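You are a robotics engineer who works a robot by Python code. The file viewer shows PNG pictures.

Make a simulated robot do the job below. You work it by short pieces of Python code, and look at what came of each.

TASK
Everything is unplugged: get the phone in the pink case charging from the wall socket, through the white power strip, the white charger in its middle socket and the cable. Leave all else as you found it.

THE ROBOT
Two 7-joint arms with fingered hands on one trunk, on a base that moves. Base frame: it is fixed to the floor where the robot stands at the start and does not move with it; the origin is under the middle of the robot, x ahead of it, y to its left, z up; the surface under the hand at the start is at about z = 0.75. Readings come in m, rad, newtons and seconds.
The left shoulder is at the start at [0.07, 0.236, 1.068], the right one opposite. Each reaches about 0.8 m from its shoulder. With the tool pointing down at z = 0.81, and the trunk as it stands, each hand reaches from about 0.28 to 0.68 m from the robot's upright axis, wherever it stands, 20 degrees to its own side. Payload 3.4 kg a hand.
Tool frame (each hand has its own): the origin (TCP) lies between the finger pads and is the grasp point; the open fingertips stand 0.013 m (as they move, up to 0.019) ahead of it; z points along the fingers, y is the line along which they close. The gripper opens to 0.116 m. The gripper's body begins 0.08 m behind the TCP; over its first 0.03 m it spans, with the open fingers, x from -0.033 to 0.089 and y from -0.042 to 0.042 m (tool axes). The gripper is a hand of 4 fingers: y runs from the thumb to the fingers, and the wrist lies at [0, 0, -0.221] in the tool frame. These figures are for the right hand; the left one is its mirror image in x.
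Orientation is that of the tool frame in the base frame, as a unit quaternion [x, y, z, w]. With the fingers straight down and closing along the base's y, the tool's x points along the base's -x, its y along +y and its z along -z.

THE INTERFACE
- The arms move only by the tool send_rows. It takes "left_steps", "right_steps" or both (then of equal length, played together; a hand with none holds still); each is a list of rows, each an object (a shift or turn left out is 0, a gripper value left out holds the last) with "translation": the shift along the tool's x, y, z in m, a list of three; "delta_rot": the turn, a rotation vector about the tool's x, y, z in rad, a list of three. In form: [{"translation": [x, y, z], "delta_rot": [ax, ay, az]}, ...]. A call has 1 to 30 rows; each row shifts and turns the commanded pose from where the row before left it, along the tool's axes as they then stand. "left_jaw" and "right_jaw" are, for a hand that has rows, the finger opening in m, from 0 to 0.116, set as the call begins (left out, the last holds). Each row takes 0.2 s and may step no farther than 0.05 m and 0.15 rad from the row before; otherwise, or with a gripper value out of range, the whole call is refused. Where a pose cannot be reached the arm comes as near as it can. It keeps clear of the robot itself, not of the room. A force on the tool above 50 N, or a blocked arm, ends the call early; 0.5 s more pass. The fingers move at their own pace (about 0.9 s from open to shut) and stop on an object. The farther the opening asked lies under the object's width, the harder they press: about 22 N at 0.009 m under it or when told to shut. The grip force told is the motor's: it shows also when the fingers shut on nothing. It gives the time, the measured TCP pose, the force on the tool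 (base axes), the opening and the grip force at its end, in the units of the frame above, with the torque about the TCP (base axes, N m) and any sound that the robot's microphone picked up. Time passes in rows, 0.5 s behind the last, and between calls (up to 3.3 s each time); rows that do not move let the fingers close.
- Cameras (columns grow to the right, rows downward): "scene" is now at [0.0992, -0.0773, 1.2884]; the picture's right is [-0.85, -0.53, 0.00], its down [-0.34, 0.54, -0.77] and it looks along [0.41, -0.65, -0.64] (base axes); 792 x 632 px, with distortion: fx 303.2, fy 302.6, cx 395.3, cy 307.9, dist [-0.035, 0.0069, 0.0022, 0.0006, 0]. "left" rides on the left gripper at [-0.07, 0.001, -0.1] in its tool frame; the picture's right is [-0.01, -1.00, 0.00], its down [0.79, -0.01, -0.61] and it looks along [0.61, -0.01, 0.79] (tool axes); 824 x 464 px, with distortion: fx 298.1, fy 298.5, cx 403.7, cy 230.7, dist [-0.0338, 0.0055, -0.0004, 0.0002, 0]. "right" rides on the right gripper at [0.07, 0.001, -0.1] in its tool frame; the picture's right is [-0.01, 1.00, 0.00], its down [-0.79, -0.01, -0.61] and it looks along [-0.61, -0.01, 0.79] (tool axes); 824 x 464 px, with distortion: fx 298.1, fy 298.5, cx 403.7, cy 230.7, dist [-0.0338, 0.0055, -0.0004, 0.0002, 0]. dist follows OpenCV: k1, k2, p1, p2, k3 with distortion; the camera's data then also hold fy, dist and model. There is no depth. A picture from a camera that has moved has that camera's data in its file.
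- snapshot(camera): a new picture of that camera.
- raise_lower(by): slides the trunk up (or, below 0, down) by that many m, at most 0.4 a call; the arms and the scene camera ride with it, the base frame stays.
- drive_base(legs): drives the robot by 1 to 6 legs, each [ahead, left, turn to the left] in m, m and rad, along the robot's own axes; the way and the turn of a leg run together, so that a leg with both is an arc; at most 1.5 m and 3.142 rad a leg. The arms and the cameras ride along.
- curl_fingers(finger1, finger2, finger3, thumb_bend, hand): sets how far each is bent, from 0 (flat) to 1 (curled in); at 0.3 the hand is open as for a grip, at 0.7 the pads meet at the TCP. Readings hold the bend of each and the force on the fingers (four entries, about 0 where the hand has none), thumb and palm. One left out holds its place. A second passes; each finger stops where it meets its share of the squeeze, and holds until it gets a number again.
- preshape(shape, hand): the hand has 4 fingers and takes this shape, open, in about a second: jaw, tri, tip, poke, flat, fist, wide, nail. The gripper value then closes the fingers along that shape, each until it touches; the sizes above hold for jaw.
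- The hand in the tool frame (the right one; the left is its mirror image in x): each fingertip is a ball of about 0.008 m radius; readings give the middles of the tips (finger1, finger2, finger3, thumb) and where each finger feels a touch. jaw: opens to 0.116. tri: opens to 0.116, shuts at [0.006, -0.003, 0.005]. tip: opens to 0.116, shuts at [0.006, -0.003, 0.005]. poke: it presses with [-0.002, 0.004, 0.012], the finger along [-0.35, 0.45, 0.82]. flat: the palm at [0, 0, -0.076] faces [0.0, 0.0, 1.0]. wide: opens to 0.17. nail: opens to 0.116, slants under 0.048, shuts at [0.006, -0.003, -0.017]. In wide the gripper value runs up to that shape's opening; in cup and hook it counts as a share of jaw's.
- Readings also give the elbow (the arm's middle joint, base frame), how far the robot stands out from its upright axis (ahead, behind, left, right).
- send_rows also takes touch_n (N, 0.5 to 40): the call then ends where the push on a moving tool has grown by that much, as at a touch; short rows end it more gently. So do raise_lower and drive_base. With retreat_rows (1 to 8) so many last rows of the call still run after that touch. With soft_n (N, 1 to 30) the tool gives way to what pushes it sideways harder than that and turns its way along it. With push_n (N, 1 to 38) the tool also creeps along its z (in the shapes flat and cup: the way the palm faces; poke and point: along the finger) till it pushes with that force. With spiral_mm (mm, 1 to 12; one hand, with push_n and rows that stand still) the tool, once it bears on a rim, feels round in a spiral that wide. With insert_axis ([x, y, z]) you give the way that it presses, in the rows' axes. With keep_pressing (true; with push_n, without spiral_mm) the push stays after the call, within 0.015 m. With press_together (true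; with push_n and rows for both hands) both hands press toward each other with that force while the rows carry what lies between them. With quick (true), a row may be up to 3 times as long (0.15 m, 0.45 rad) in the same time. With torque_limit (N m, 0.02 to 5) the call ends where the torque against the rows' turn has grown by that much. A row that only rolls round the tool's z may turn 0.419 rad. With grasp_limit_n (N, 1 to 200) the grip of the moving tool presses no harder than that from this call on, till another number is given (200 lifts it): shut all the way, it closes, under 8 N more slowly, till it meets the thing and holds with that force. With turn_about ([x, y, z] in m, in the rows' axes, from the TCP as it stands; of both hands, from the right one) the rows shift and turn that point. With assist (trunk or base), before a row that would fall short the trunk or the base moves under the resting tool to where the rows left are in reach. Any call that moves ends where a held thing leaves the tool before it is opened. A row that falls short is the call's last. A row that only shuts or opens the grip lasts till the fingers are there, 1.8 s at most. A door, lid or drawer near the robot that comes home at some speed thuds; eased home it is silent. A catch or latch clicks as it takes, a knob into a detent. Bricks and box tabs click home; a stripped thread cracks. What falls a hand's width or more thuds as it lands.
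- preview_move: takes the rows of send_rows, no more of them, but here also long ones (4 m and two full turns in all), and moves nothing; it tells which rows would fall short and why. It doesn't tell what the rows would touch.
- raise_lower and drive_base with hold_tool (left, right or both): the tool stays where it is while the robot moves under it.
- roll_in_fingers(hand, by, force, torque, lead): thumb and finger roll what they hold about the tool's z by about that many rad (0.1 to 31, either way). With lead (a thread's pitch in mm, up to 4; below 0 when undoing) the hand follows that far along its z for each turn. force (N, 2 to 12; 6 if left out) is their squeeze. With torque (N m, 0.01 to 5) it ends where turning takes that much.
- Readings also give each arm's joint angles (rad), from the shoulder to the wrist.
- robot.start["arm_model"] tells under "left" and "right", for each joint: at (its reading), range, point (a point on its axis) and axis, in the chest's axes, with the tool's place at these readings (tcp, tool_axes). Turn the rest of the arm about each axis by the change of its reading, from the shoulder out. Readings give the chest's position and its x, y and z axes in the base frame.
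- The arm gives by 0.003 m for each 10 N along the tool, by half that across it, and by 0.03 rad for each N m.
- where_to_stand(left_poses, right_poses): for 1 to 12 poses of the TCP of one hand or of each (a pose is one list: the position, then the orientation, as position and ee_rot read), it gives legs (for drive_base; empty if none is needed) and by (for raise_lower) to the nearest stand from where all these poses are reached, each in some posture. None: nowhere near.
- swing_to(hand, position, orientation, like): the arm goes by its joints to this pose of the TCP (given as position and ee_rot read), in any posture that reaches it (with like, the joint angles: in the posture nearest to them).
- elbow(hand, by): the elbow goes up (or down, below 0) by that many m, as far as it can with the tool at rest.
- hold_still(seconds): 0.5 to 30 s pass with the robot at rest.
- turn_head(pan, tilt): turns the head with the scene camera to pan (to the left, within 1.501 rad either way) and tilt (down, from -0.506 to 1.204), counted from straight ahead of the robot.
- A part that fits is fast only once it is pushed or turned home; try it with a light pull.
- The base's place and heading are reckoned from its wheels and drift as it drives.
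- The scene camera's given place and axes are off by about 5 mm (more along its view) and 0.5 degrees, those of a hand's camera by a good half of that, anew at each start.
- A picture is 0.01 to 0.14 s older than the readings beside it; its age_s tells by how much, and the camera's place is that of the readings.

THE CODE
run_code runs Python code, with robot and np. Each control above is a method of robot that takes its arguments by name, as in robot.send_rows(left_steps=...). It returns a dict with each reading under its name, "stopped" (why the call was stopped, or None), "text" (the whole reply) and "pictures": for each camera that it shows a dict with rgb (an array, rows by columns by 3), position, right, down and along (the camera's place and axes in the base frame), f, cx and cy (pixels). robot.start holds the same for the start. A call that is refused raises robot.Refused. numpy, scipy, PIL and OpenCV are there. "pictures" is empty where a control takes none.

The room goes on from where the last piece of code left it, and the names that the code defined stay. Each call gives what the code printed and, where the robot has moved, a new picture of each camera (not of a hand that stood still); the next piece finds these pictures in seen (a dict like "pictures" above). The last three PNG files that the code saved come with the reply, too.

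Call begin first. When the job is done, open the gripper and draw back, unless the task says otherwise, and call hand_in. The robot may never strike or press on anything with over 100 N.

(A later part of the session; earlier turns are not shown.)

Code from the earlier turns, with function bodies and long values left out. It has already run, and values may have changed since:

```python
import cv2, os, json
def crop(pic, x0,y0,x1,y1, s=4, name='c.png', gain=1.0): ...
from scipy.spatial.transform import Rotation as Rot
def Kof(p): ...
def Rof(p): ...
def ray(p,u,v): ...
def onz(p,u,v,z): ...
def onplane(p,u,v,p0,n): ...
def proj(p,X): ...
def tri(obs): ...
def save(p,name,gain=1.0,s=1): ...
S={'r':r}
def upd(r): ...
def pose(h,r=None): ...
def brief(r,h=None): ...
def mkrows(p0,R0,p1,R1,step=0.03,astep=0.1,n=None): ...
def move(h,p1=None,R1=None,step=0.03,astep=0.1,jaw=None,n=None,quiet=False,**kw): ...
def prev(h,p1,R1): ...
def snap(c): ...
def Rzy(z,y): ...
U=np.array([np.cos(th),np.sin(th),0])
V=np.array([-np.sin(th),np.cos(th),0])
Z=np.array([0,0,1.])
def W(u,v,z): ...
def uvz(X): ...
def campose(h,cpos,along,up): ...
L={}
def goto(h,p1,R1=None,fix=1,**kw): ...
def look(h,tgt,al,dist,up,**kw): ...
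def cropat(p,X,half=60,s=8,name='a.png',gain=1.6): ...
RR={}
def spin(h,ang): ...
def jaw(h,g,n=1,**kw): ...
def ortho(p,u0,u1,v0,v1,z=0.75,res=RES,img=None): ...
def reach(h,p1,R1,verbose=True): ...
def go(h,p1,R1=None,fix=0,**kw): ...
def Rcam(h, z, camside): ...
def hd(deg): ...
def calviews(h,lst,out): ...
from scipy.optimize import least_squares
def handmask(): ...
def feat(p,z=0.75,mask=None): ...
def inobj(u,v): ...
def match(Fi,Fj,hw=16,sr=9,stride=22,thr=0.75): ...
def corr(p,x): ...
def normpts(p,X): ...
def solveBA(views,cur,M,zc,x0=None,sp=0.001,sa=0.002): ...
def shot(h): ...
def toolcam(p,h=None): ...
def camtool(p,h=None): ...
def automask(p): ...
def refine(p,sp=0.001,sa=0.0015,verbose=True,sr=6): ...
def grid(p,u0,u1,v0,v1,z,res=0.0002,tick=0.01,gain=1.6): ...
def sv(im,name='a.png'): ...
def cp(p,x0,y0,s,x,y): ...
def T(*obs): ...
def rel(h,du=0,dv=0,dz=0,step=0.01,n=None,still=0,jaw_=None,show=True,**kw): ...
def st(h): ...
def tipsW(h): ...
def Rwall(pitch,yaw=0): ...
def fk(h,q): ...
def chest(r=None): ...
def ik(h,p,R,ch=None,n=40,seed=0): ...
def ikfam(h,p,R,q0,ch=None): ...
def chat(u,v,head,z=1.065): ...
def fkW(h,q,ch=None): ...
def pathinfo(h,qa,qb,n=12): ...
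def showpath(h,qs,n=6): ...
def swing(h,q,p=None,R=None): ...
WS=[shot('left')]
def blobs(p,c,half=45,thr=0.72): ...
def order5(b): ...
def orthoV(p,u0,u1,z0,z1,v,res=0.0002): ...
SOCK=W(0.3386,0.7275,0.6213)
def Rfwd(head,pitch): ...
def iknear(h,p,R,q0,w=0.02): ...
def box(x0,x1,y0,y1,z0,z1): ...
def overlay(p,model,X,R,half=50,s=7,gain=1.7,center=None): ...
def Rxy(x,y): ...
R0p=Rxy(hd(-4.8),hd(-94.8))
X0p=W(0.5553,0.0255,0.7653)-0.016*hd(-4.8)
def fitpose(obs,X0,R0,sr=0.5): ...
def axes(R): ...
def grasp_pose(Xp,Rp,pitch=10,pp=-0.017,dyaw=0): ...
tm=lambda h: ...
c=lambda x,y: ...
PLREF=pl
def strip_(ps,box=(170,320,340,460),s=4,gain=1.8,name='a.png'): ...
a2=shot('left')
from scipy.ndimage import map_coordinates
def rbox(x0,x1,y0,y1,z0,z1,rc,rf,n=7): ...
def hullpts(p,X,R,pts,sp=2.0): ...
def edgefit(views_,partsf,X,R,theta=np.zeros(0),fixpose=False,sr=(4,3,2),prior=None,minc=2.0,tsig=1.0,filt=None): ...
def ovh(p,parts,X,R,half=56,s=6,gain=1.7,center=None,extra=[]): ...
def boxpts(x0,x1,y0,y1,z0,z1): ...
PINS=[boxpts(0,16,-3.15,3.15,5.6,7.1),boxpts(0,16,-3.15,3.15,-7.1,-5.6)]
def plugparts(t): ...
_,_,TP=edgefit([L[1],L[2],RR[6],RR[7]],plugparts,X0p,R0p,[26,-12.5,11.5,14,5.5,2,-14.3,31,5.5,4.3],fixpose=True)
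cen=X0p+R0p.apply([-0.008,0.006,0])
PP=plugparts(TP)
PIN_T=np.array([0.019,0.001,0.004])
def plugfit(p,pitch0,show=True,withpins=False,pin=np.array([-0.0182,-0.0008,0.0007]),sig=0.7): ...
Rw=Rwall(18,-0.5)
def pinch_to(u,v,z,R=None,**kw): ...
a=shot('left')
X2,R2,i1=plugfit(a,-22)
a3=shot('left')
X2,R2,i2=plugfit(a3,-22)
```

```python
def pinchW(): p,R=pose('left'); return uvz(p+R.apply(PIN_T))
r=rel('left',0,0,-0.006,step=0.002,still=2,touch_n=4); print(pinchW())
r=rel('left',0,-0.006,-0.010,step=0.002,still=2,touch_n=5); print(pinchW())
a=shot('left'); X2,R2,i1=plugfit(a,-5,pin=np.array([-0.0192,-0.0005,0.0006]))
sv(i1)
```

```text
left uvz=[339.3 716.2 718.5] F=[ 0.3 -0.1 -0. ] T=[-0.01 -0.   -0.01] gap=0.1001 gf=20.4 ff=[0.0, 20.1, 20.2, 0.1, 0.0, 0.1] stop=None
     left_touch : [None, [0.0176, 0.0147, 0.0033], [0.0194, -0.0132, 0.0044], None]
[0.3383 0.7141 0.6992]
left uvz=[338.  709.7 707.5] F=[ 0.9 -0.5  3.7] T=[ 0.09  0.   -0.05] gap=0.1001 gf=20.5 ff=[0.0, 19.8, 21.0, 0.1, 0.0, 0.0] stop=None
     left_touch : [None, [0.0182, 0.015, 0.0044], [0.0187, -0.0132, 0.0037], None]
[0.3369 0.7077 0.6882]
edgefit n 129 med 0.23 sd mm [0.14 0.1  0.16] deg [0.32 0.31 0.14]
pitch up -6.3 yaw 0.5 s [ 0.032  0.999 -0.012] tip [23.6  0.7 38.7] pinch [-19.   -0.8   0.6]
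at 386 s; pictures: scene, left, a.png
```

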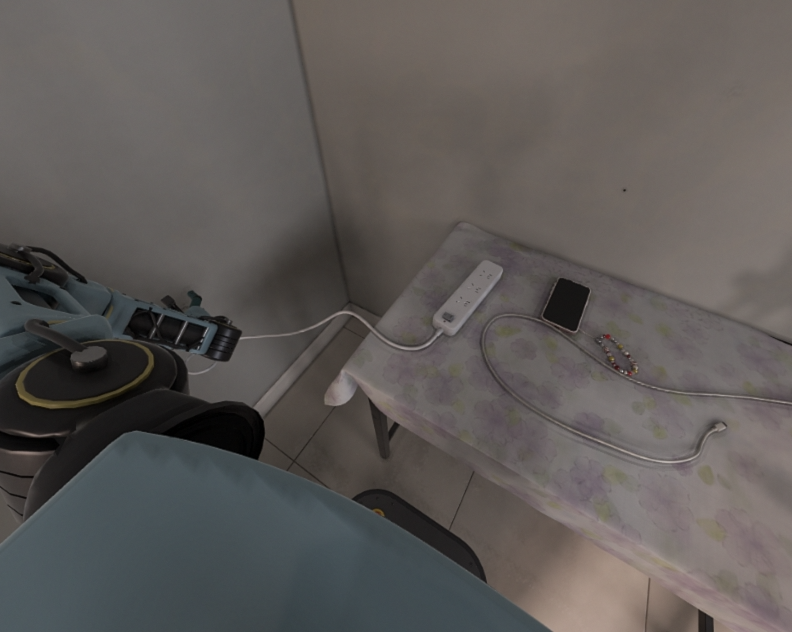

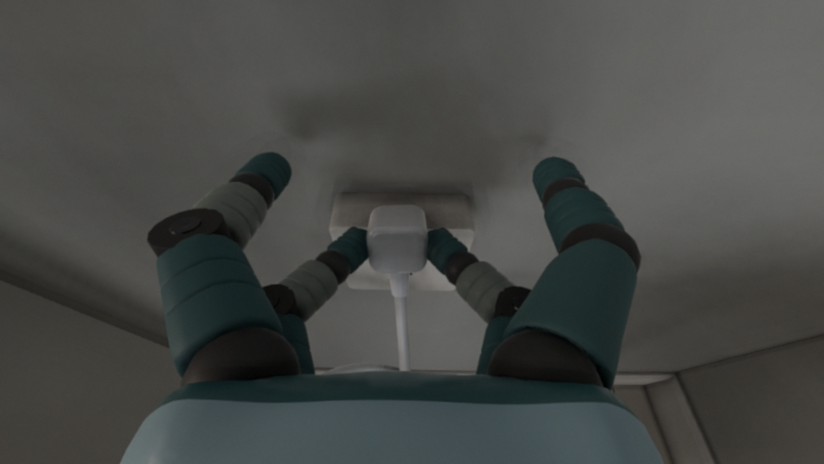

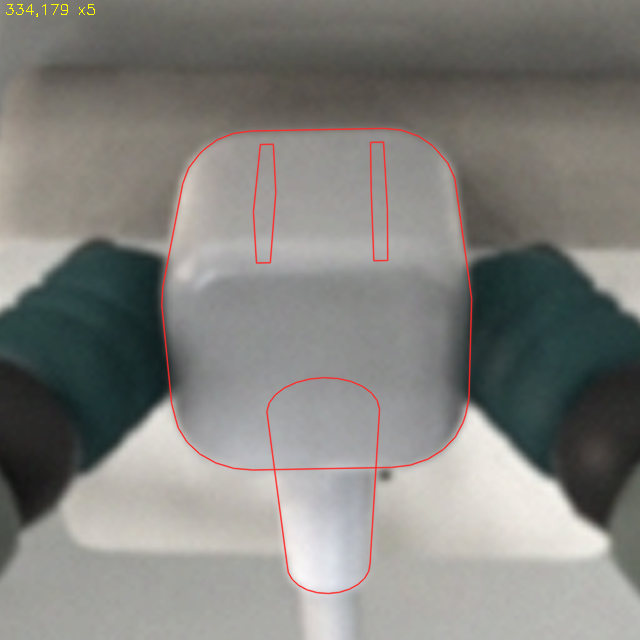

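```python
PINP=np.array([-0.0192,-0.0005,0.0006])
r=rel('left',0,-0.003,-0.0135,step=0.0015,still=2,touch_n=5); print(pinchW())
a=shot('left'); X2,R2,i1=plugfit(a,15,pin=PINP)
r=rel('left',0,-0.002,0.006,step=0.003,still=1); r=rel('left',0,-0.025,0.0,step=0.005,still=2)
a=shot('left'); X2,R2,i2=plugfit(a,15,pin=PINP)
sv(np.hstack([i1,i2]))
```

```text
left uvz=[338.  707.4 696. ] F=[0.1 0.5 3.5] T=[ 0.07 -0.   -0.04] gap=0.1001 gf=20.2 ff=[0.1, 20.1, 20.4, 0.0, 0.1, 0.0] stop=None
     left_touch : [None, [0.0168, 0.015, 0.0037], [0.0191, -0.0137, 0.0045], None]
[0.3369 0.7055 0.6767]
edgefit n 115 med 0.17 sd mm [0.15 0.07 0.19] deg [0.25 0.26 0.16]
pitch up 16.3 yaw 0.1 s [0.022 1.    0.004] tip [ 9.8  0.6 37.4] pinch [-18.6  -0.6   0.5]
left uvz=[339.7 704.9 700.8] F=[-0.4 -1.1  1.4] T=[ 0.02  0.01 -0.01] gap=0.1001 gf=20.2 ff=[0.0, 20.2, 20.4, 0.1, 0.0, 0.1] stop=None
     left_touch : [None, [0.0177, 0.0148, 0.0034], [0.0189, -0.0132, 0.0041], None]
left uvz=[339.  680.7 700.5] F=[ 0.2 -0.1  0.1] T=[-0.02 -0.01  0.01] gap=0.1001 gf=20.2 ff=[0.1, 20.1, 20.3, 0.0, 0.1, 0.0] stop=None
     left_touch : [None, [0.0173, 0.0152, 0.0033], [0.0193, -0.0138, 0.0042], None]
edgefit n 122 med 0.28 sd mm [0.17 0.1  0.2 ] deg [0.34 0.32 0.15]
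pitch up 3.8 yaw 0.2 s [ 0.025  1.    -0.002] tip [17.8  0.7 39.3] pinch [-19.3  -1.1   0.4]
at 392 s; pictures: scene, left, a.png
```

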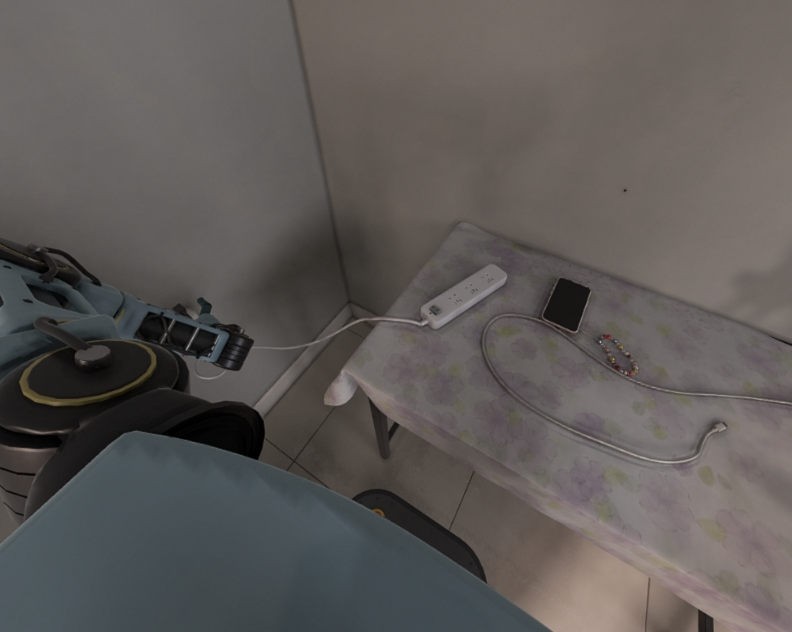

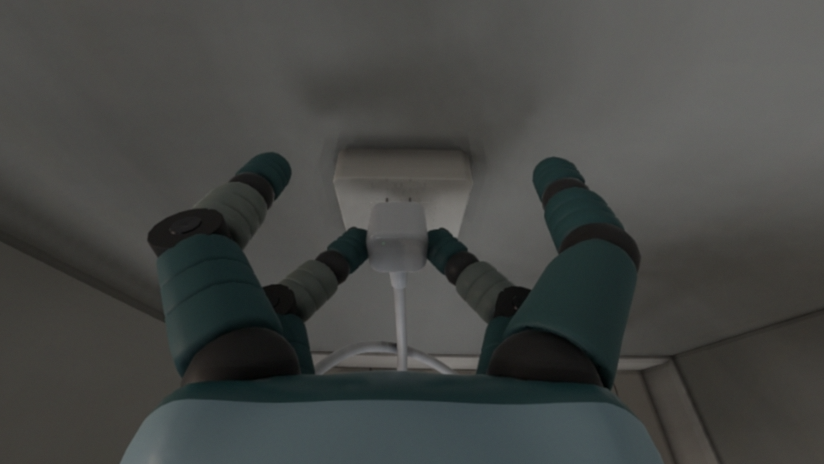

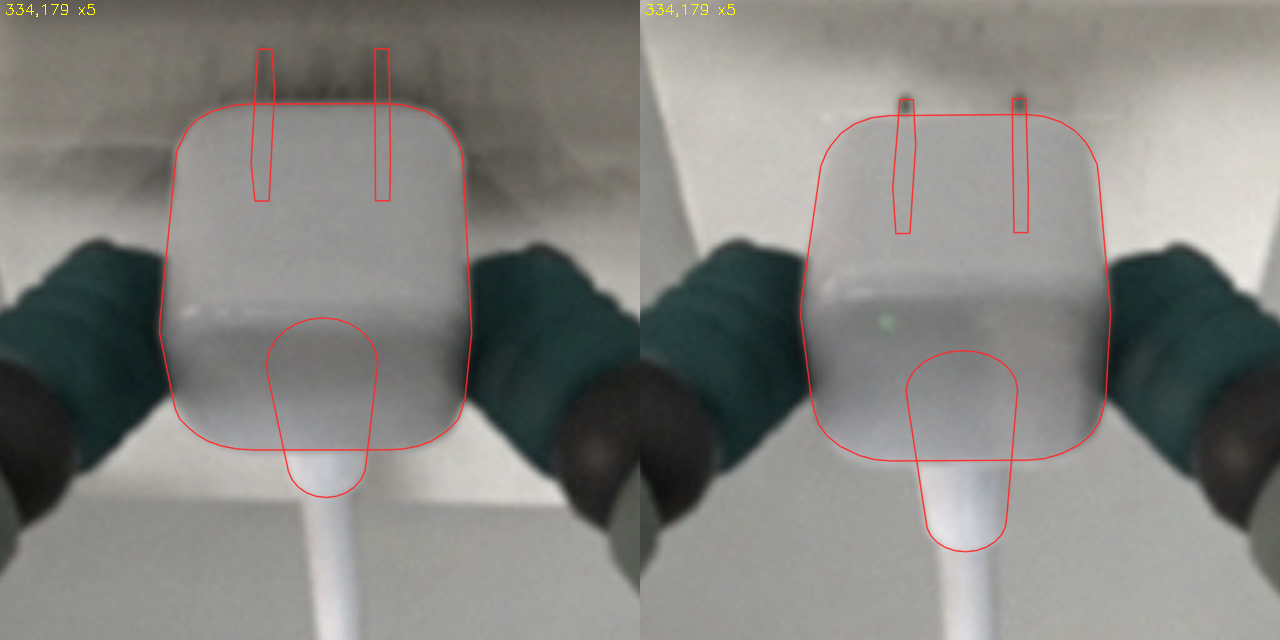

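```python
s0=snap('scene')
upd(robot.hold_still(seconds=3)); st('left')
s1=snap('scene')
a=shot('left'); X2,R2,i2=plugfit(a,4,pin=PINP)
strip_([s0,s1],box=(230,420,170,540),s=2,gain=1.7)
for p in (s0,): print(uvz(onz(p,424,322,0.765)),uvz(onz(p,499,270,0.78)),uvz(onz(p,375,319,0.755)))
```

```text
left uvz=[339.  680.8 700.4] F=[ 0.1 -0.4 -0.1] T=[-0.03  0.02 -0.02] gap=0.1001 gf=20.2 ff=[0.0, 20.1, 20.3, 0.1, 0.0, 0.0] stop=None
     left_touch : [None, [0.0181, 0.0147, 0.0041], [0.0194, -0.0135, 0.0041], None]
edgefit n 123 med 0.29 sd mm [0.17 0.1  0.2 ] deg [0.34 0.33 0.15]
pitch up 3.9 yaw 0.4 s [ 0.025  1.    -0.005] tip [17.7  0.8 39.1] pinch [-19.1  -1.1   0.4]
[0.5873 0.1807 0.765 ] [0.7992 0.098  0.78  ] [0.5468 0.2759 0.755 ]
at 395 s; pictures: scene, a.png
```

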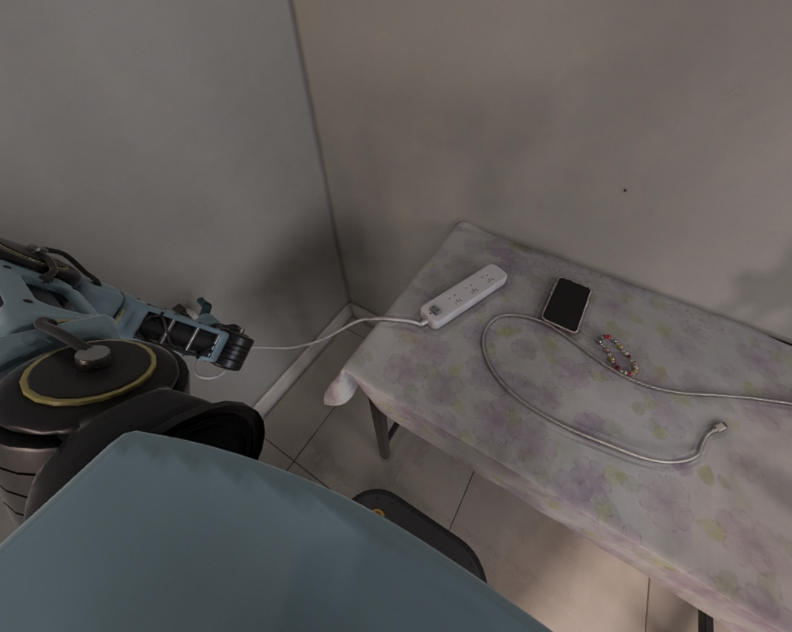

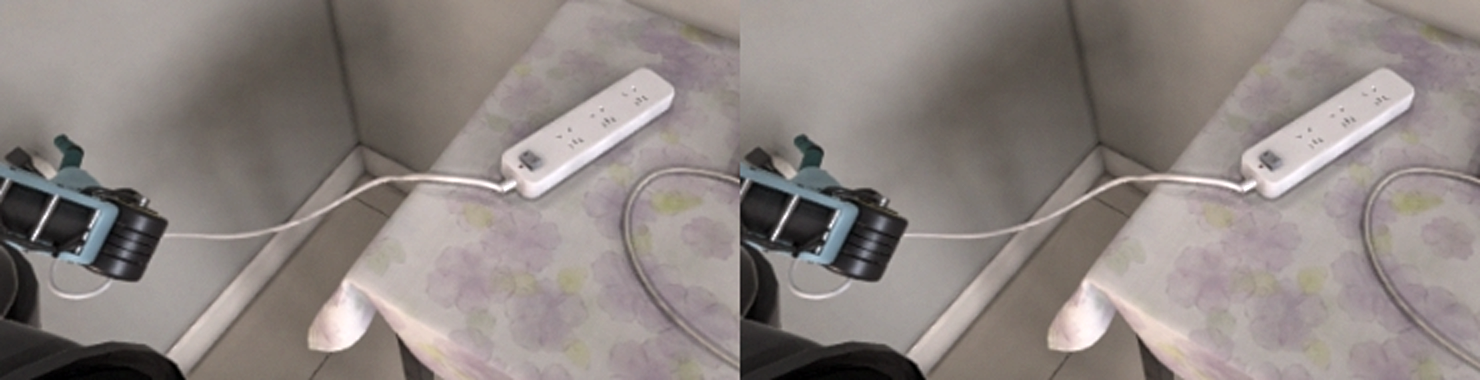

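```python
def plugW(p,X,R):
    pt,Rt=camtool(p); Xw=pt+Rt.apply(X); Rw=Rt*R; P=uvz(Rw.apply([1,0,0])); Sx=uvz(Rw.apply([0,0,1]))
    print('world: tip',np.round(1000*uvz(Xw+Rw.apply([0.016,0,0])),1),'pitch',round(np.degrees(np.arcsin(P[2])),1),'yaw(+u)',round(np.degrees(np.arcsin(P[0])),1),'roll',round(np.degrees(np.arcsin(Sx[2])),1))
    return Xw,Rw
pinch_to(0.3386,0.680,0.622,Rwall(4,-0.5),step=0.008,astep=0.03); print(S['r']['left_joint angles'])
upd(robot.hold_still(seconds=1)); st('left')
a=shot('left'); X2,R2,i2=plugfit(a,0,pin=PINP); plugW(a,X2,R2); sv(i2)
```

```text
left at [0.3397 0.6772 0.6417] err mm [ 0.1 -0.1  0.5] ang [-0.     0.003 -0.003] F [1.3, -0.4, -0.1] stop None
[0.782, 1.124, -2.21, 1.353, 0.267, -1.642, -1.719]
left uvz=[339.8 677.2 641.8] F=[ 0.2 -0.4  0.1] T=[-0.06 -0.03 -0.03] gap=0.1001 gf=20.3 ff=[0.0, 20.2, 20.3, 0.0, 0.0, 0.0] stop=None
     left_touch : [None, [0.0173, 0.0142, 0.0038], [0.0188, -0.0131, 0.0037], None]
edgefit n 124 med 0.19 sd mm [0.15 0.07 0.17] deg [0.26 0.3  0.19]
pitch up 7.1 yaw -0.1 s [0.035 0.999 0.006] tip [16.3  0.5 39.2] pinch [-19.3  -1.7   0.4]
world: tip [338.8 713.5 622.7] pitch 2.9 yaw(+u) 0.6 roll -2.0
at 398 s; pictures: scene, left, a.png
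```

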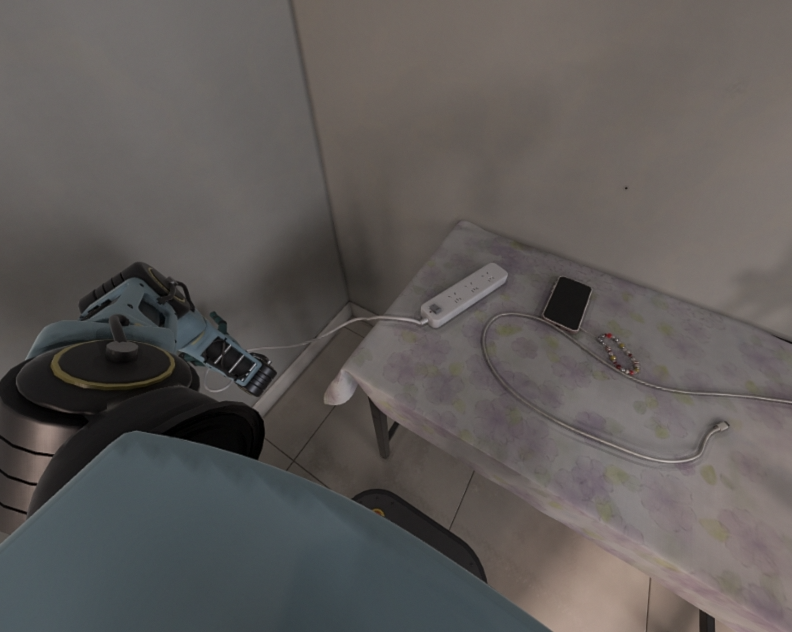

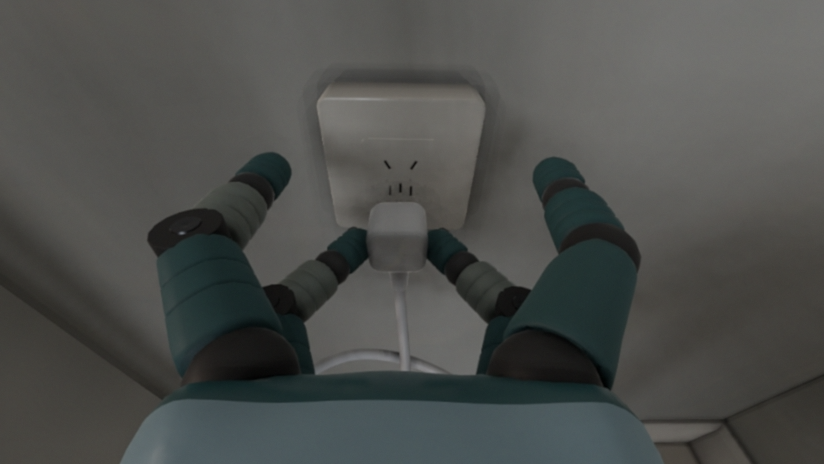

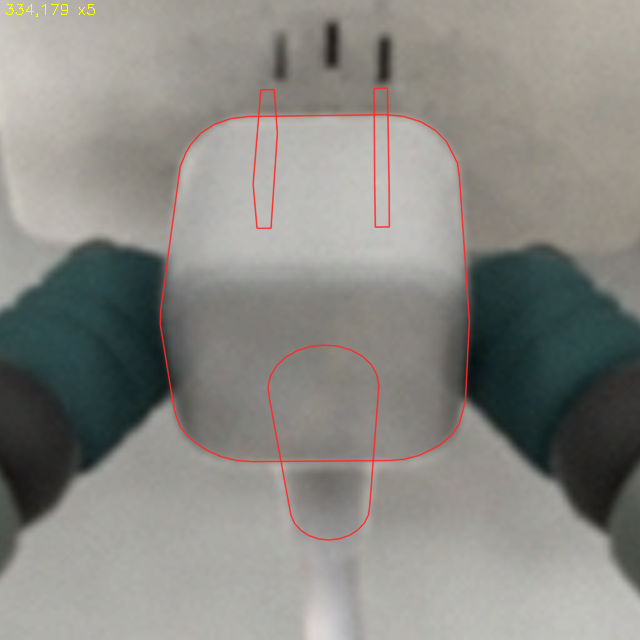

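```python
def shots(h,n=4):
    ps=[shot(h) for i in range(n)]; p=dict(ps[0]); p['rgb']=np.mean([q['rgb'].astype(np.float32) for q in ps],0); return p
def slotsW(p):
    b=blobs(p,proj(p,SOCK+0.009*Z),30); b=b[np.argsort(b[:,1])]
    a=b[:2][np.argsort(b[:2,0])]; 
    X=[onplane(p,*k,SOCK,V) for k in a]; m=(X[0]+X[1])/2-0.0173*Z
    print('slots from slanted pair',np.round(1000*uvz(m),1),'spacing',round(1000*np.linalg.norm(X[0]-X[1]),2),'nblob',len(b)); return m
a=shots('left'); X2,R2,i2=plugfit(a,6,pin=PINP); Xw,Rw_=plugW(a,X2,R2); m=slotsW(a)
Rdes=Rxy(hd(89.5),-Z)
def align_rows(h,p,Xw,Rw_,local,target,Rdes,gainR=1.0):
    pt,Rt=camtool(p); dR=Rot.from_rotvec((Rdes*Rw_.inv()).as_rotvec()*gainR); tip=Xw+Rw_.apply(local)
    p1=target+dR.apply(pt-tip); R1=dR*Rt
    print('shift mm',np.round(1000*uvz(target-tip),1),'turn deg',np.round(np.degrees(uvz(dR.as_rotvec())),1))
    return mkrows(pt,Rt,p1,R1,step=0.004,astep=0.02)
rows=align_rows('left',a,Xw,Rw_,[0.016,0,0],m-0.003*V,Rxy(hd(89.5)+0.02*Z,-Z))
r=upd(robot.send_rows(left_steps=rows+[{}]*2,touch_n=3)); st('left')
a=shots('left'); X2,R2,i2=plugfit(a,6,pin=PINP); Xw,Rw_=plugW(a,X2,R2); m=slotsW(a)
q=toolcam(a); cen=X2+R2.apply([0.016,-0.003,0])
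sv(np.hstack([ovh(q,[],X2,R2,half=32,s=10,center=cen,gain=2.2),ovh(q,PP+PINS,X2,R2,half=32,s=10,center=cen,gain=2.2)]))
```

```text
edgefit n 123 med 0.19 sd mm [0.15 0.07 0.17] deg [0.26 0.29 0.2 ]
pitch up 7.2 yaw -0.1 s [0.034 0.999 0.005] tip [16.2  0.5 39.2] pinch [-19.2  -1.6   0.4]
world: tip [338.7 713.5 622.8] pitch 2.9 yaw(+u) 0.6 roll -2.0
slots from slanted pair [339.5 727.5 620.6] spacing 14.95 nblob 5
shift mm [ 0.7 11.  -2.1] turn deg [-1.8  2.   0.2]
left uvz=[340.3 688.5 640.1] F=[ 0.7 -0.2  0.1] T=[-0.08 -0.04  0.01] gap=0.1001 gf=20.2 ff=[0.1, 20.1, 20.4, 0.0, 0.1, 0.0] stop=None
     left_touch : [None, [0.0182, 0.015, 0.0038], [0.0192, -0.0131, 0.0048], None]
edgefit n 122 med 0.21 sd mm [0.15 0.07 0.17] deg [0.27 0.33 0.14]
pitch up 7.0 yaw -0.4 s [0.045 0.999 0.012] tip [16.4  0.3 39.2] pinch [-19.3  -1.7   0.4]
world: tip [338.6 725.2 620.9] pitch 1.3 yaw(+u) 0.5 roll -0.8
slots from slanted pair [338.9 727.5 621.3] spacing 14.98 nblob 5
at 400 s; pictures: scene, left, a.png
```

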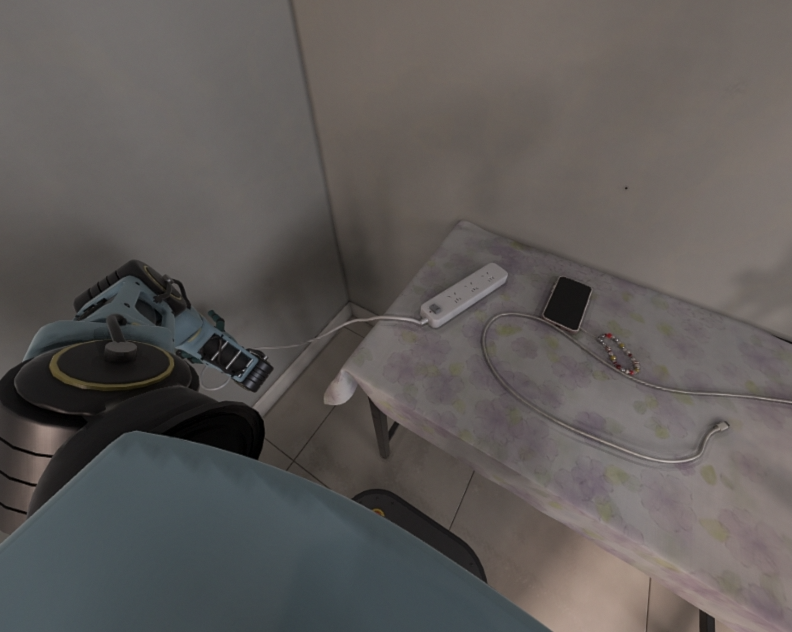

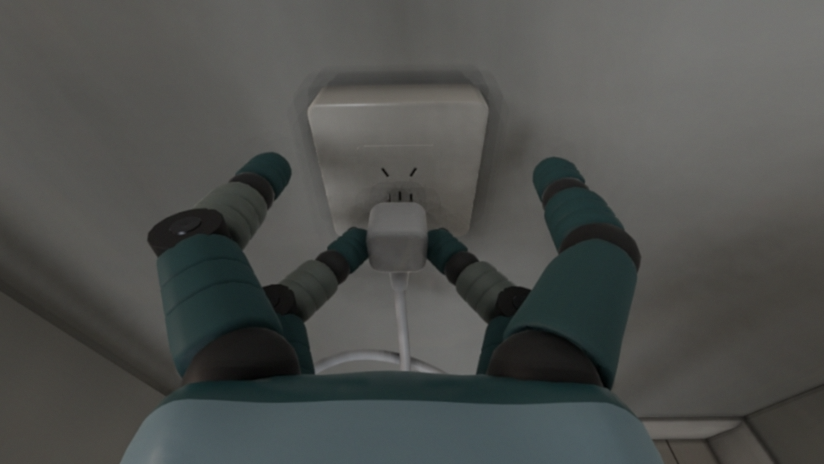

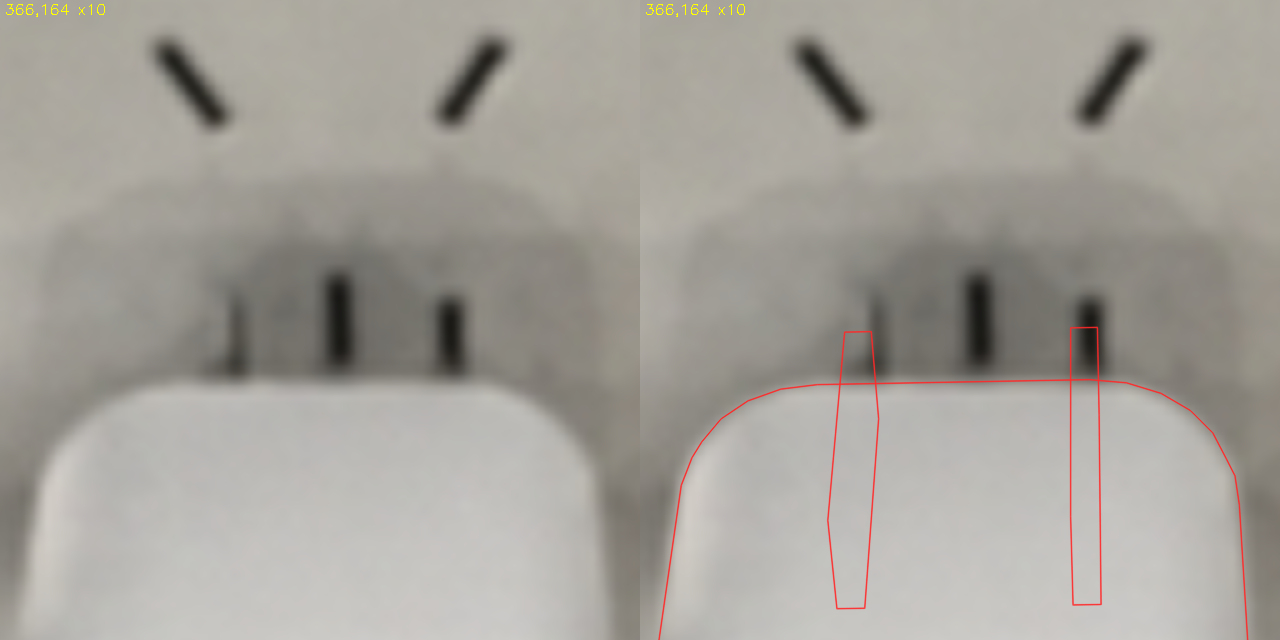

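```python
X3,R3,_=plugfit(shot('left'),4,pin=np.array([-0.0192,-0.0011,0.0004]),sig=0.1)
PT_TIP=np.array([0.0178,0.0005,0.0393])
pt,Rt=pose('left'); dR=Rot.from_rotvec(U*np.radians(1.5)); tip=pt+Rt.apply(PT_TIP)
rows=mkrows(pt,Rt,tip+W(0.0004,0,0.0018)+dR.apply(pt-tip),dR*Rt,n=2)
r=upd(robot.send_rows(left_steps=rows+[{}]*2)); st('left')
b0=shots('left',3); slotsW(b0); print(uvz(camtool(b0)[0]+camtool(b0)[1].apply(PT_TIP)))
r=rel('left',0,0.007,0,step=0.001,touch_n=2.5)
b1=shots('left',3); slotsW(b1); print(uvz(camtool(b1)[0]+camtool(b1)[1].apply(PT_TIP)))
strip_([b0,b1],box=(164,228,366,430),s=10,gain=2.2)
```

```text
edgefit n 125 med 0.2 sd mm [0.12 0.07 0.08] deg [0.26 0.45 0.14]
pitch up 4.4 yaw -0.2 s [0.049 0.999 0.008] tip [17.4  0.3 39.1] pinch [-19.2  -1.2   0.4]
left uvz=[340.8 687.9 641.4] F=[-0.1 -1.2  0. ] T=[-0.06 -0.04 -0.03] gap=0.1001 gf=20.5 ff=[0.0, 20.2, 20.4, 0.1, 0.0, 0.0] stop=None
     left_touch : [None, [0.018, 0.015, 0.0032], [0.0184, -0.0135, 0.0041], None]
slots from slanted pair [339.4 727.5 621. ] spacing 14.99 nblob 5
[0.3391 0.7256 0.6213]
left uvz=[342.1 693.7 641.3] F=[-0.9  0.7  0.2] T=[-0.03 -0.02 -0.04] gap=0.1001 gf=21.0 ff=[0.0, 20.7, 20.9, 0.1, 0.0, 0.1] stop=stopped in row 7 (left hand): the force on the tool changed by as much as was asked; the commanded pose now lies on the row's line, as far along as the tool got
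     left_touch : [None, [0.0181, 0.0152, 0.005], [0.0192, -0.0127, 0.0036], None]
     stopped in row 7 (left hand) : the force on the tool changed by as much as was asked; the commanded pose now lies on the row's line, as far along as the tool got
slots from slanted pair [339.4 727.5 621.5] spacing 15.04 nblob 4
[0.3392 0.7294 0.6217]
at 405 s; pictures: scene, left, a.png
```

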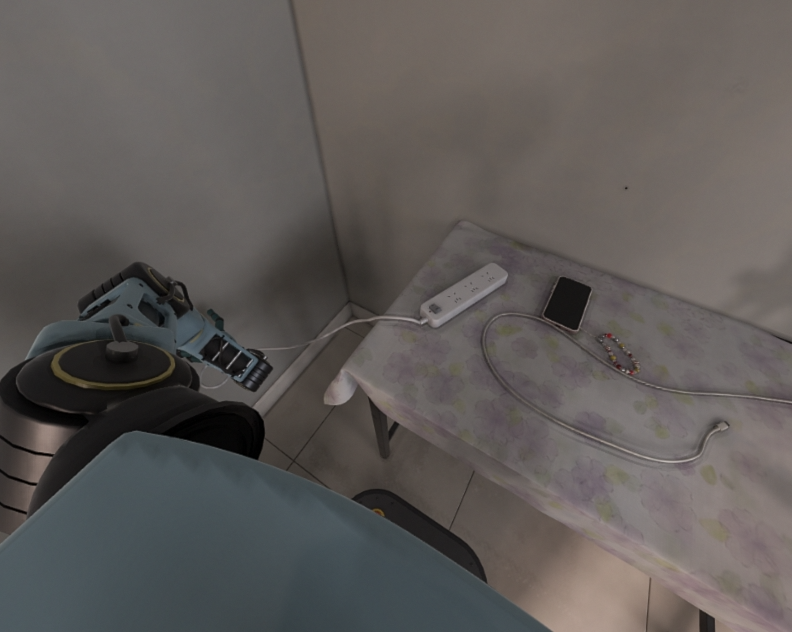

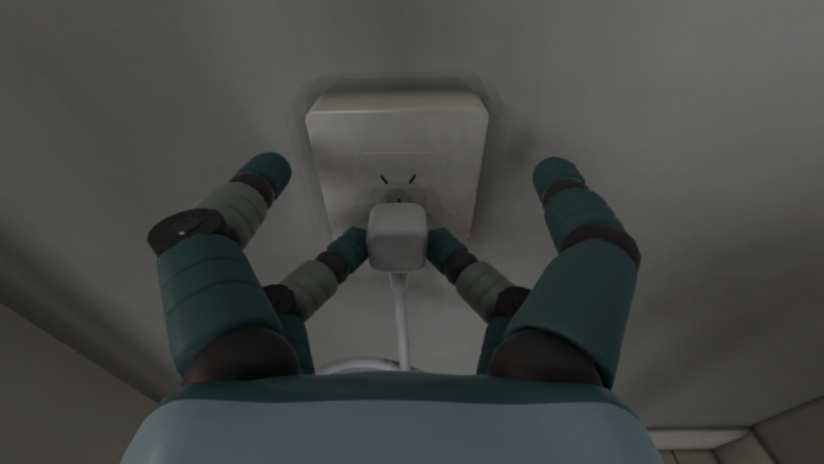

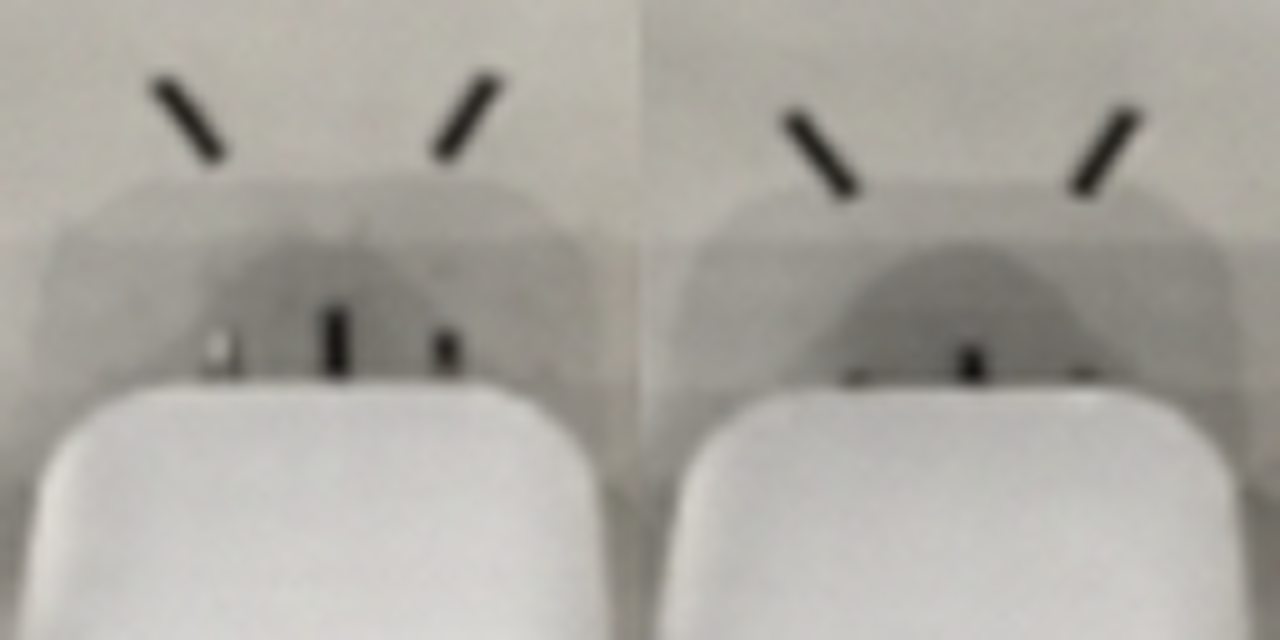

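```python
def slantz(p):
    b=blobs(p,proj(p,SOCK+0.018*Z),22); b=b[np.argsort(b[:,1])][:2]; return b.mean(0)
for i in range(4):
    r=rel('left',0,0.0015,0,step=0.0005,still=3,touch_n=10)
    b=shot('left'); print('   tip',np.round(1000*uvz(camtool(b)[0]+camtool(b)[1].apply(PT_TIP)),1),slantz(b))
    if abs(uvz(r.get('left_mean force',r['left_force']))[1])>9: break
X2,R2,i2=plugfit(b,3,pin=np.array([-0.0192,-0.0011,0.0004]),sig=0.3); plugW(b,X2,R2); sv(i2)
```

```text
left uvz=[342.3 693.2 641.5] F=[-0.3 -2.2  0. ] T=[-0.08 -0.01 -0.04] gap=0.1001 gf=21.3 ff=[0.1, 21.2, 20.9, 0.0, 0.0, 0.0] stop=None
     left_touch : [None, [0.0183, 0.0158, 0.0042], [0.0185, -0.0131, 0.0041], None]
   tip [339.6 729.6 621.6] [396.3678 180.0766]
left uvz=[342.4 693.7 641.3] F=[-0.5 -6.4  0. ] T=[-0.17  0.01 -0.04] gap=0.1001 gf=22.5 ff=[0.0, 22.5, 21.9, 0.0, 0.0, 0.0] stop=None
     left_touch : [None, [0.0178, 0.0152, 0.0045], [0.0193, -0.0132, 0.0048], None]
   tip [339.9 729.9 622. ] [396.1443 180.1418]
left uvz=[342.5 694.1 640.7] F=[-0.7 -7.6  0.4] T=[-0.15  0.01  0.  ] gap=0.1001 gf=21.9 ff=[0.0, 22.8, 22.3, 0.1, 0.0, 0.0] stop=None
     left_touch : [None, [0.0176, 0.0153, 0.0043], [0.0189, -0.0131, 0.0037], None]
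   tip [340.7 731.1 620.7] [396.0764 179.1737]
left uvz=[342.4 694.5 640.2] F=[ -0.5 -11.3   0.2] T=[-0.21 -0.    0.01] gap=0.1001 gf=23.6 ff=[0.0, 23.7, 23.4, 0.0, 0.0, 0.1] stop=None
     left_touch : [None, [0.0174, 0.0143, 0.0042], [0.0193, -0.0129, 0.0036], None]
   tip [338.5 731.  620.5] [396.1244 178.5525]
edgefit n 124 med 0.18 sd mm [0.13 0.08 0.13] deg [0.28 0.33 0.15]
pitch up -0.2 yaw -0.7 s [0.026 1.    0.012] tip [20.1  0.5 38.6] pinch [-18.6  -1.    0.1]
world: tip [338.4 730.1 618.4] pitch -4.8 yaw(+u) 0.6 roll 0.5
at 411 s; pictures: scene, a.png
```

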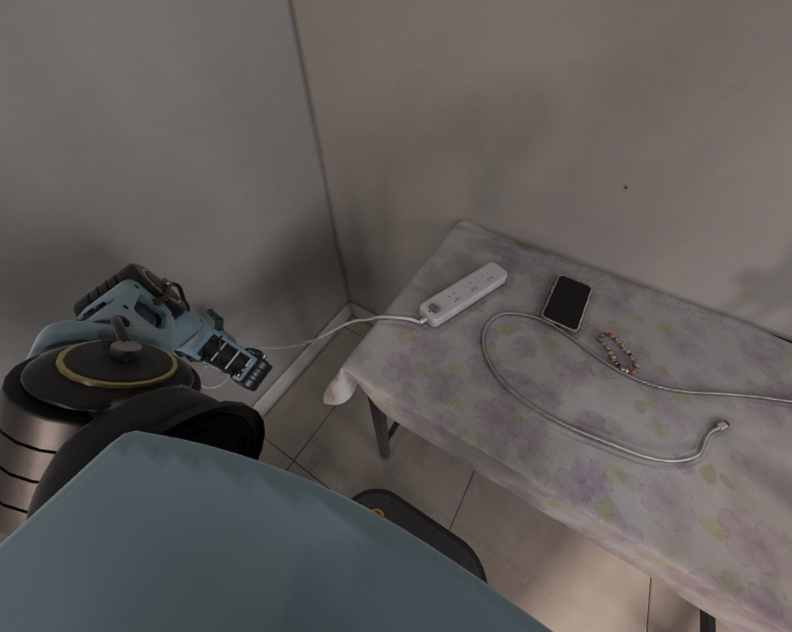

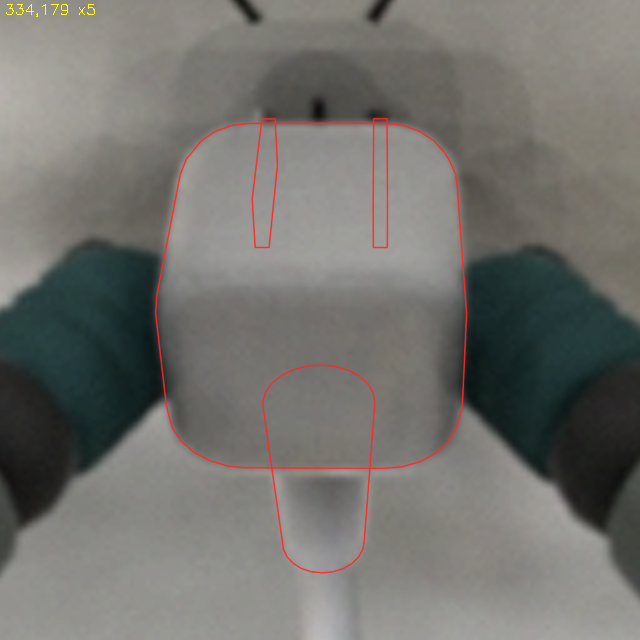

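```python
def probe(du,dv,dz,h='left',still=4):
    r=rel(h,du,dv,dz,step=0.0007,still=still,show=False); b=shot(h); F=uvz(r.get(h+'_mean force',r[h+'_force']))
    g=cv2.GaussianBlur(b['rgb'].astype(np.float32).mean(2),(0,0),0.6); col=g[196:210,392:404].mean(1); top=196+np.argmax(np.diff(col))+0.5
    d=np.diff(col); k=np.argmax(d); w=d[max(k-1,0):k+2]; top=196.5+(w*np.arange(max(k-1,0),k+2)[:len(w)]).sum()/w.sum()
    print((du*1000,dv*1000,dz*1000),'F',np.round(F,1),'slant px',np.round(slantz(b),2),'plug top',round(top,2),'pos',np.round(uvz(r[h+'_position'])*1000,1)); return b
probe(0,-0.003,0)
for d in [(0.0015,0,0),(-0.0015,0,0),(-0.0015,0,0),(0.0015,0,0)]: b=probe(*d)
```

```text
(0, -3.0, 0) F [ 0.1 -7.3  0.2] slant px [396.47 179.72] plug top 203.26 pos [342.3 694.1 641. ]
(1.5, 0, 0) F [-2.  -7.  -0.1] slant px [394.81 180.59] plug top 203.41 pos [343.  693.1 642. ]
(-1.5, 0, 0) F [ 0.7 -6.3 -0.1] slant px [395.9  179.39] plug top 202.72 pos [342.6 693.2 640.4]
(-1.5, 0, 0) F [ 2.7 -0.8 -0. ] slant px [398.9  181.86] plug top 203.27 pos [340.9 695.3 639.8]
(1.5, 0, 0) F [ 1.  -0.7 -0.2] slant px [397.67 182.43] plug top 203.21 pos [340.8 698.  640.1]
at 419 s; pictures: scene
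```

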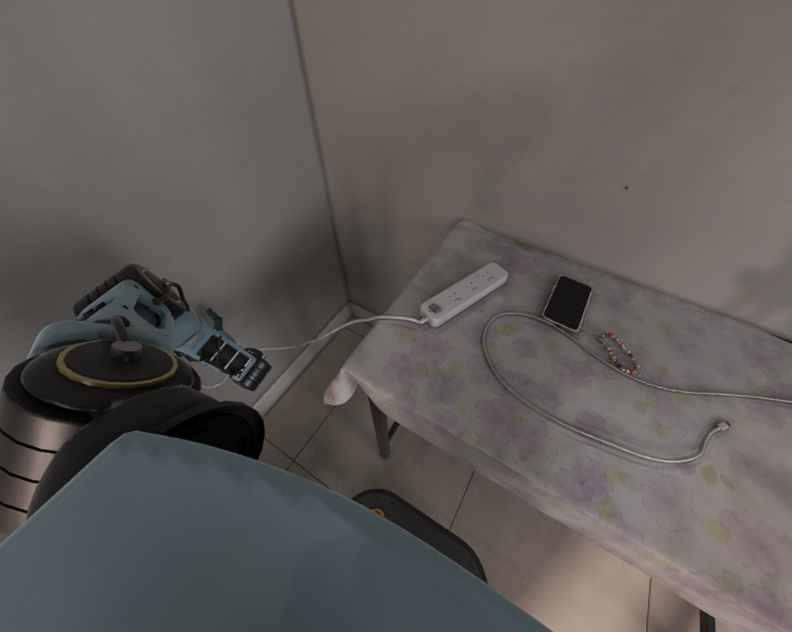

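```python
b=probe(0.0005,0,0)
for i in range(5):
    b=probe(0,0.003,0); F=uvz(S['r'].get('left_mean force',S['r']['left_force']))
    if abs(F[1])>14 or abs(F[2])>4 or abs(F[0])>4: break
st('left')
X2,R2,i2=plugfit(b,2,pin=np.array([-0.0188,-0.0011,0.0004]),sig=0.5); plugW(b,X2,R2); sv(i2)
```

```text
(0.5, 0, 0) F [-0.6 -0.6 -0.1] slant px [396.98 183.16] plug top 203.44 pos [341.3 697.9 640.6]
(0, 3.0, 0) F [-0.4 -3.3 -0.1] slant px [397.12 183.09] plug top 203.36 pos [341.8 697.4 640.7]
(0, 3.0, 0) F [-1.  -6.5  0.4] slant px [396.59 184.26] plug top 203.52 pos [342.3 698.4 640.5]
(0, 3.0, 0) F [ -1.7 -10.6   0.9] slant px [396.28 185.31] plug top 203.63 pos [343.  700.1 640.7]
(0, 3.0, 0) F [ -1.7 -10.4  -0.1] slant px [395.9  188.91] plug top 203.64 pos [342.  703.6 640.3]
(0, 3.0, 0) F [ -1.2 -13.3  -0.2] slant px [396.24 189.71] plug top 203.66 pos [341.6 705.3 640.4]
left uvz=[341.6 705.3 640.4] F=[ -1.2 -13.3  -0.2] T=[-0.26 -0.02  0.03] gap=0.1001 gf=23.8 ff=[0.1, 24.1, 23.3, 0.0, 0.0, 0.1] stop=None
     left_touch : [None, [0.017, 0.0151, 0.0043], [0.0192, -0.0132, 0.0039], None]
edgefit n 126 med 0.2 sd mm [0.14 0.08 0.14] deg [0.27 0.31 0.16]
pitch up -0.9 yaw -0.3 s [0.035 0.999 0.004] tip [20.4  0.8 38. ] pinch [-18.   -0.9  -0. ]
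world: tip [338.6 739.9 617.3] pitch -5.7 yaw(+u) 0.2 roll -0.0
at 430 s; pictures: scene, left, a.png
```

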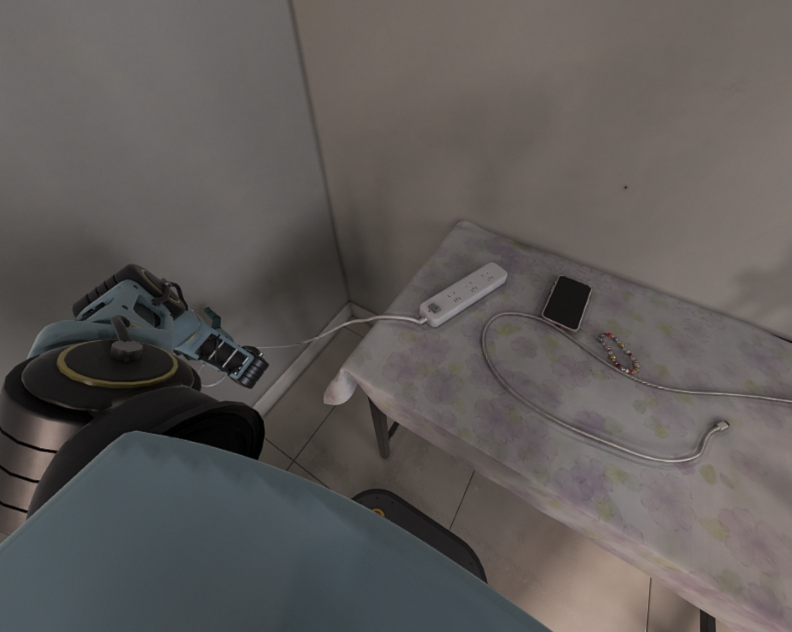

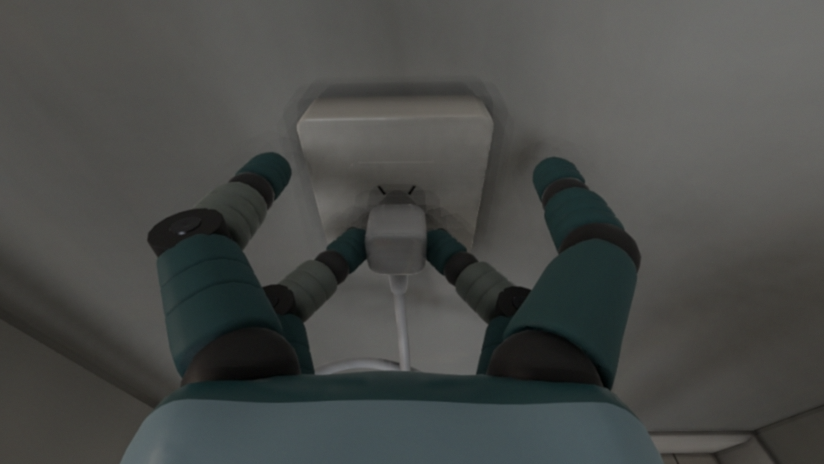

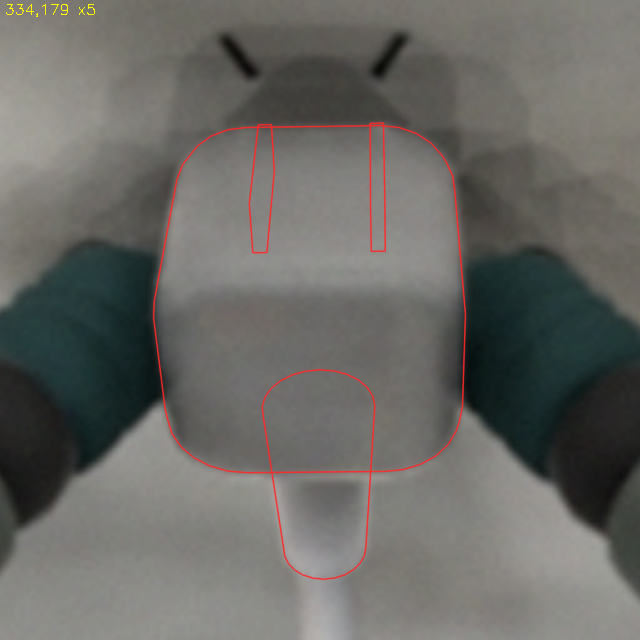

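```python
b=probe(-0.0005,0,-0.0012)
for i in range(6):
    b=probe(0,0.003,0); F=uvz(S['r'].get('left_mean force',S['r']['left_force'])); st('left')
    if abs(F[1])>22 or abs(F[2])>6 or abs(F[0])>5: break
X2,R2,i2=plugfit(b,2,pin=np.array([-0.018,-0.0011,0.0004]),sig=1.0); plugW(b,X2,R2); sv(i2)
```

```text
(-0.5, 0, -1.2) F [ -0.6 -13.    1.5] slant px [396.46 188.79] plug top 203.56 pos [342.3 705.6 639.9]
(0, 3.0, 0) F [ -0.6 -17.8   1.3] slant px [395.94 189.36] plug top 203.66 pos [342.4 705.6 639.5]
left uvz=[342.4 705.6 639.5] F=[ -0.6 -17.8   1.3] T=[-0.31 -0.02  0.04] gap=0.1001 gf=25.2 ff=[0.0, 25.1, 24.6, 0.1, 0.0, 0.1] stop=None
     left_touch : [None, [0.0188, 0.0159, 0.0044], [0.0189, -0.0111, 0.0038], None]
(0, 3.0, 0) F [ -1.1 -22.3   2.1] slant px [395.11 190.23] plug top 204.62 pos [343.5 707.  640. ]
left uvz=[343.5 707.  640. ] F=[ -1.1 -22.3   2.1] T=[-0.36 -0.    0.1 ] gap=0.1001 gf=25.4 ff=[0.1, 26.2, 25.4, 0.0, 0.1, 0.1] stop=None
     left_touch : [None, [0.0175, 0.0156, 0.0046], [0.0198, -0.0116, 0.0029], None]
edgefit n 126 med 0.18 sd mm [0.14 0.08 0.15] deg [0.26 0.35 0.16]
pitch up 1.4 yaw -1.8 s [0.031 0.999 0.032] tip [19.2  0.8 36.9] pinch [-16.9  -1.   -0.8]
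world: tip [340.  741.1 618. ] pitch -3.8 yaw(+u) 1.8 roll -0.0
at 435 s; pictures: scene, a.png
```

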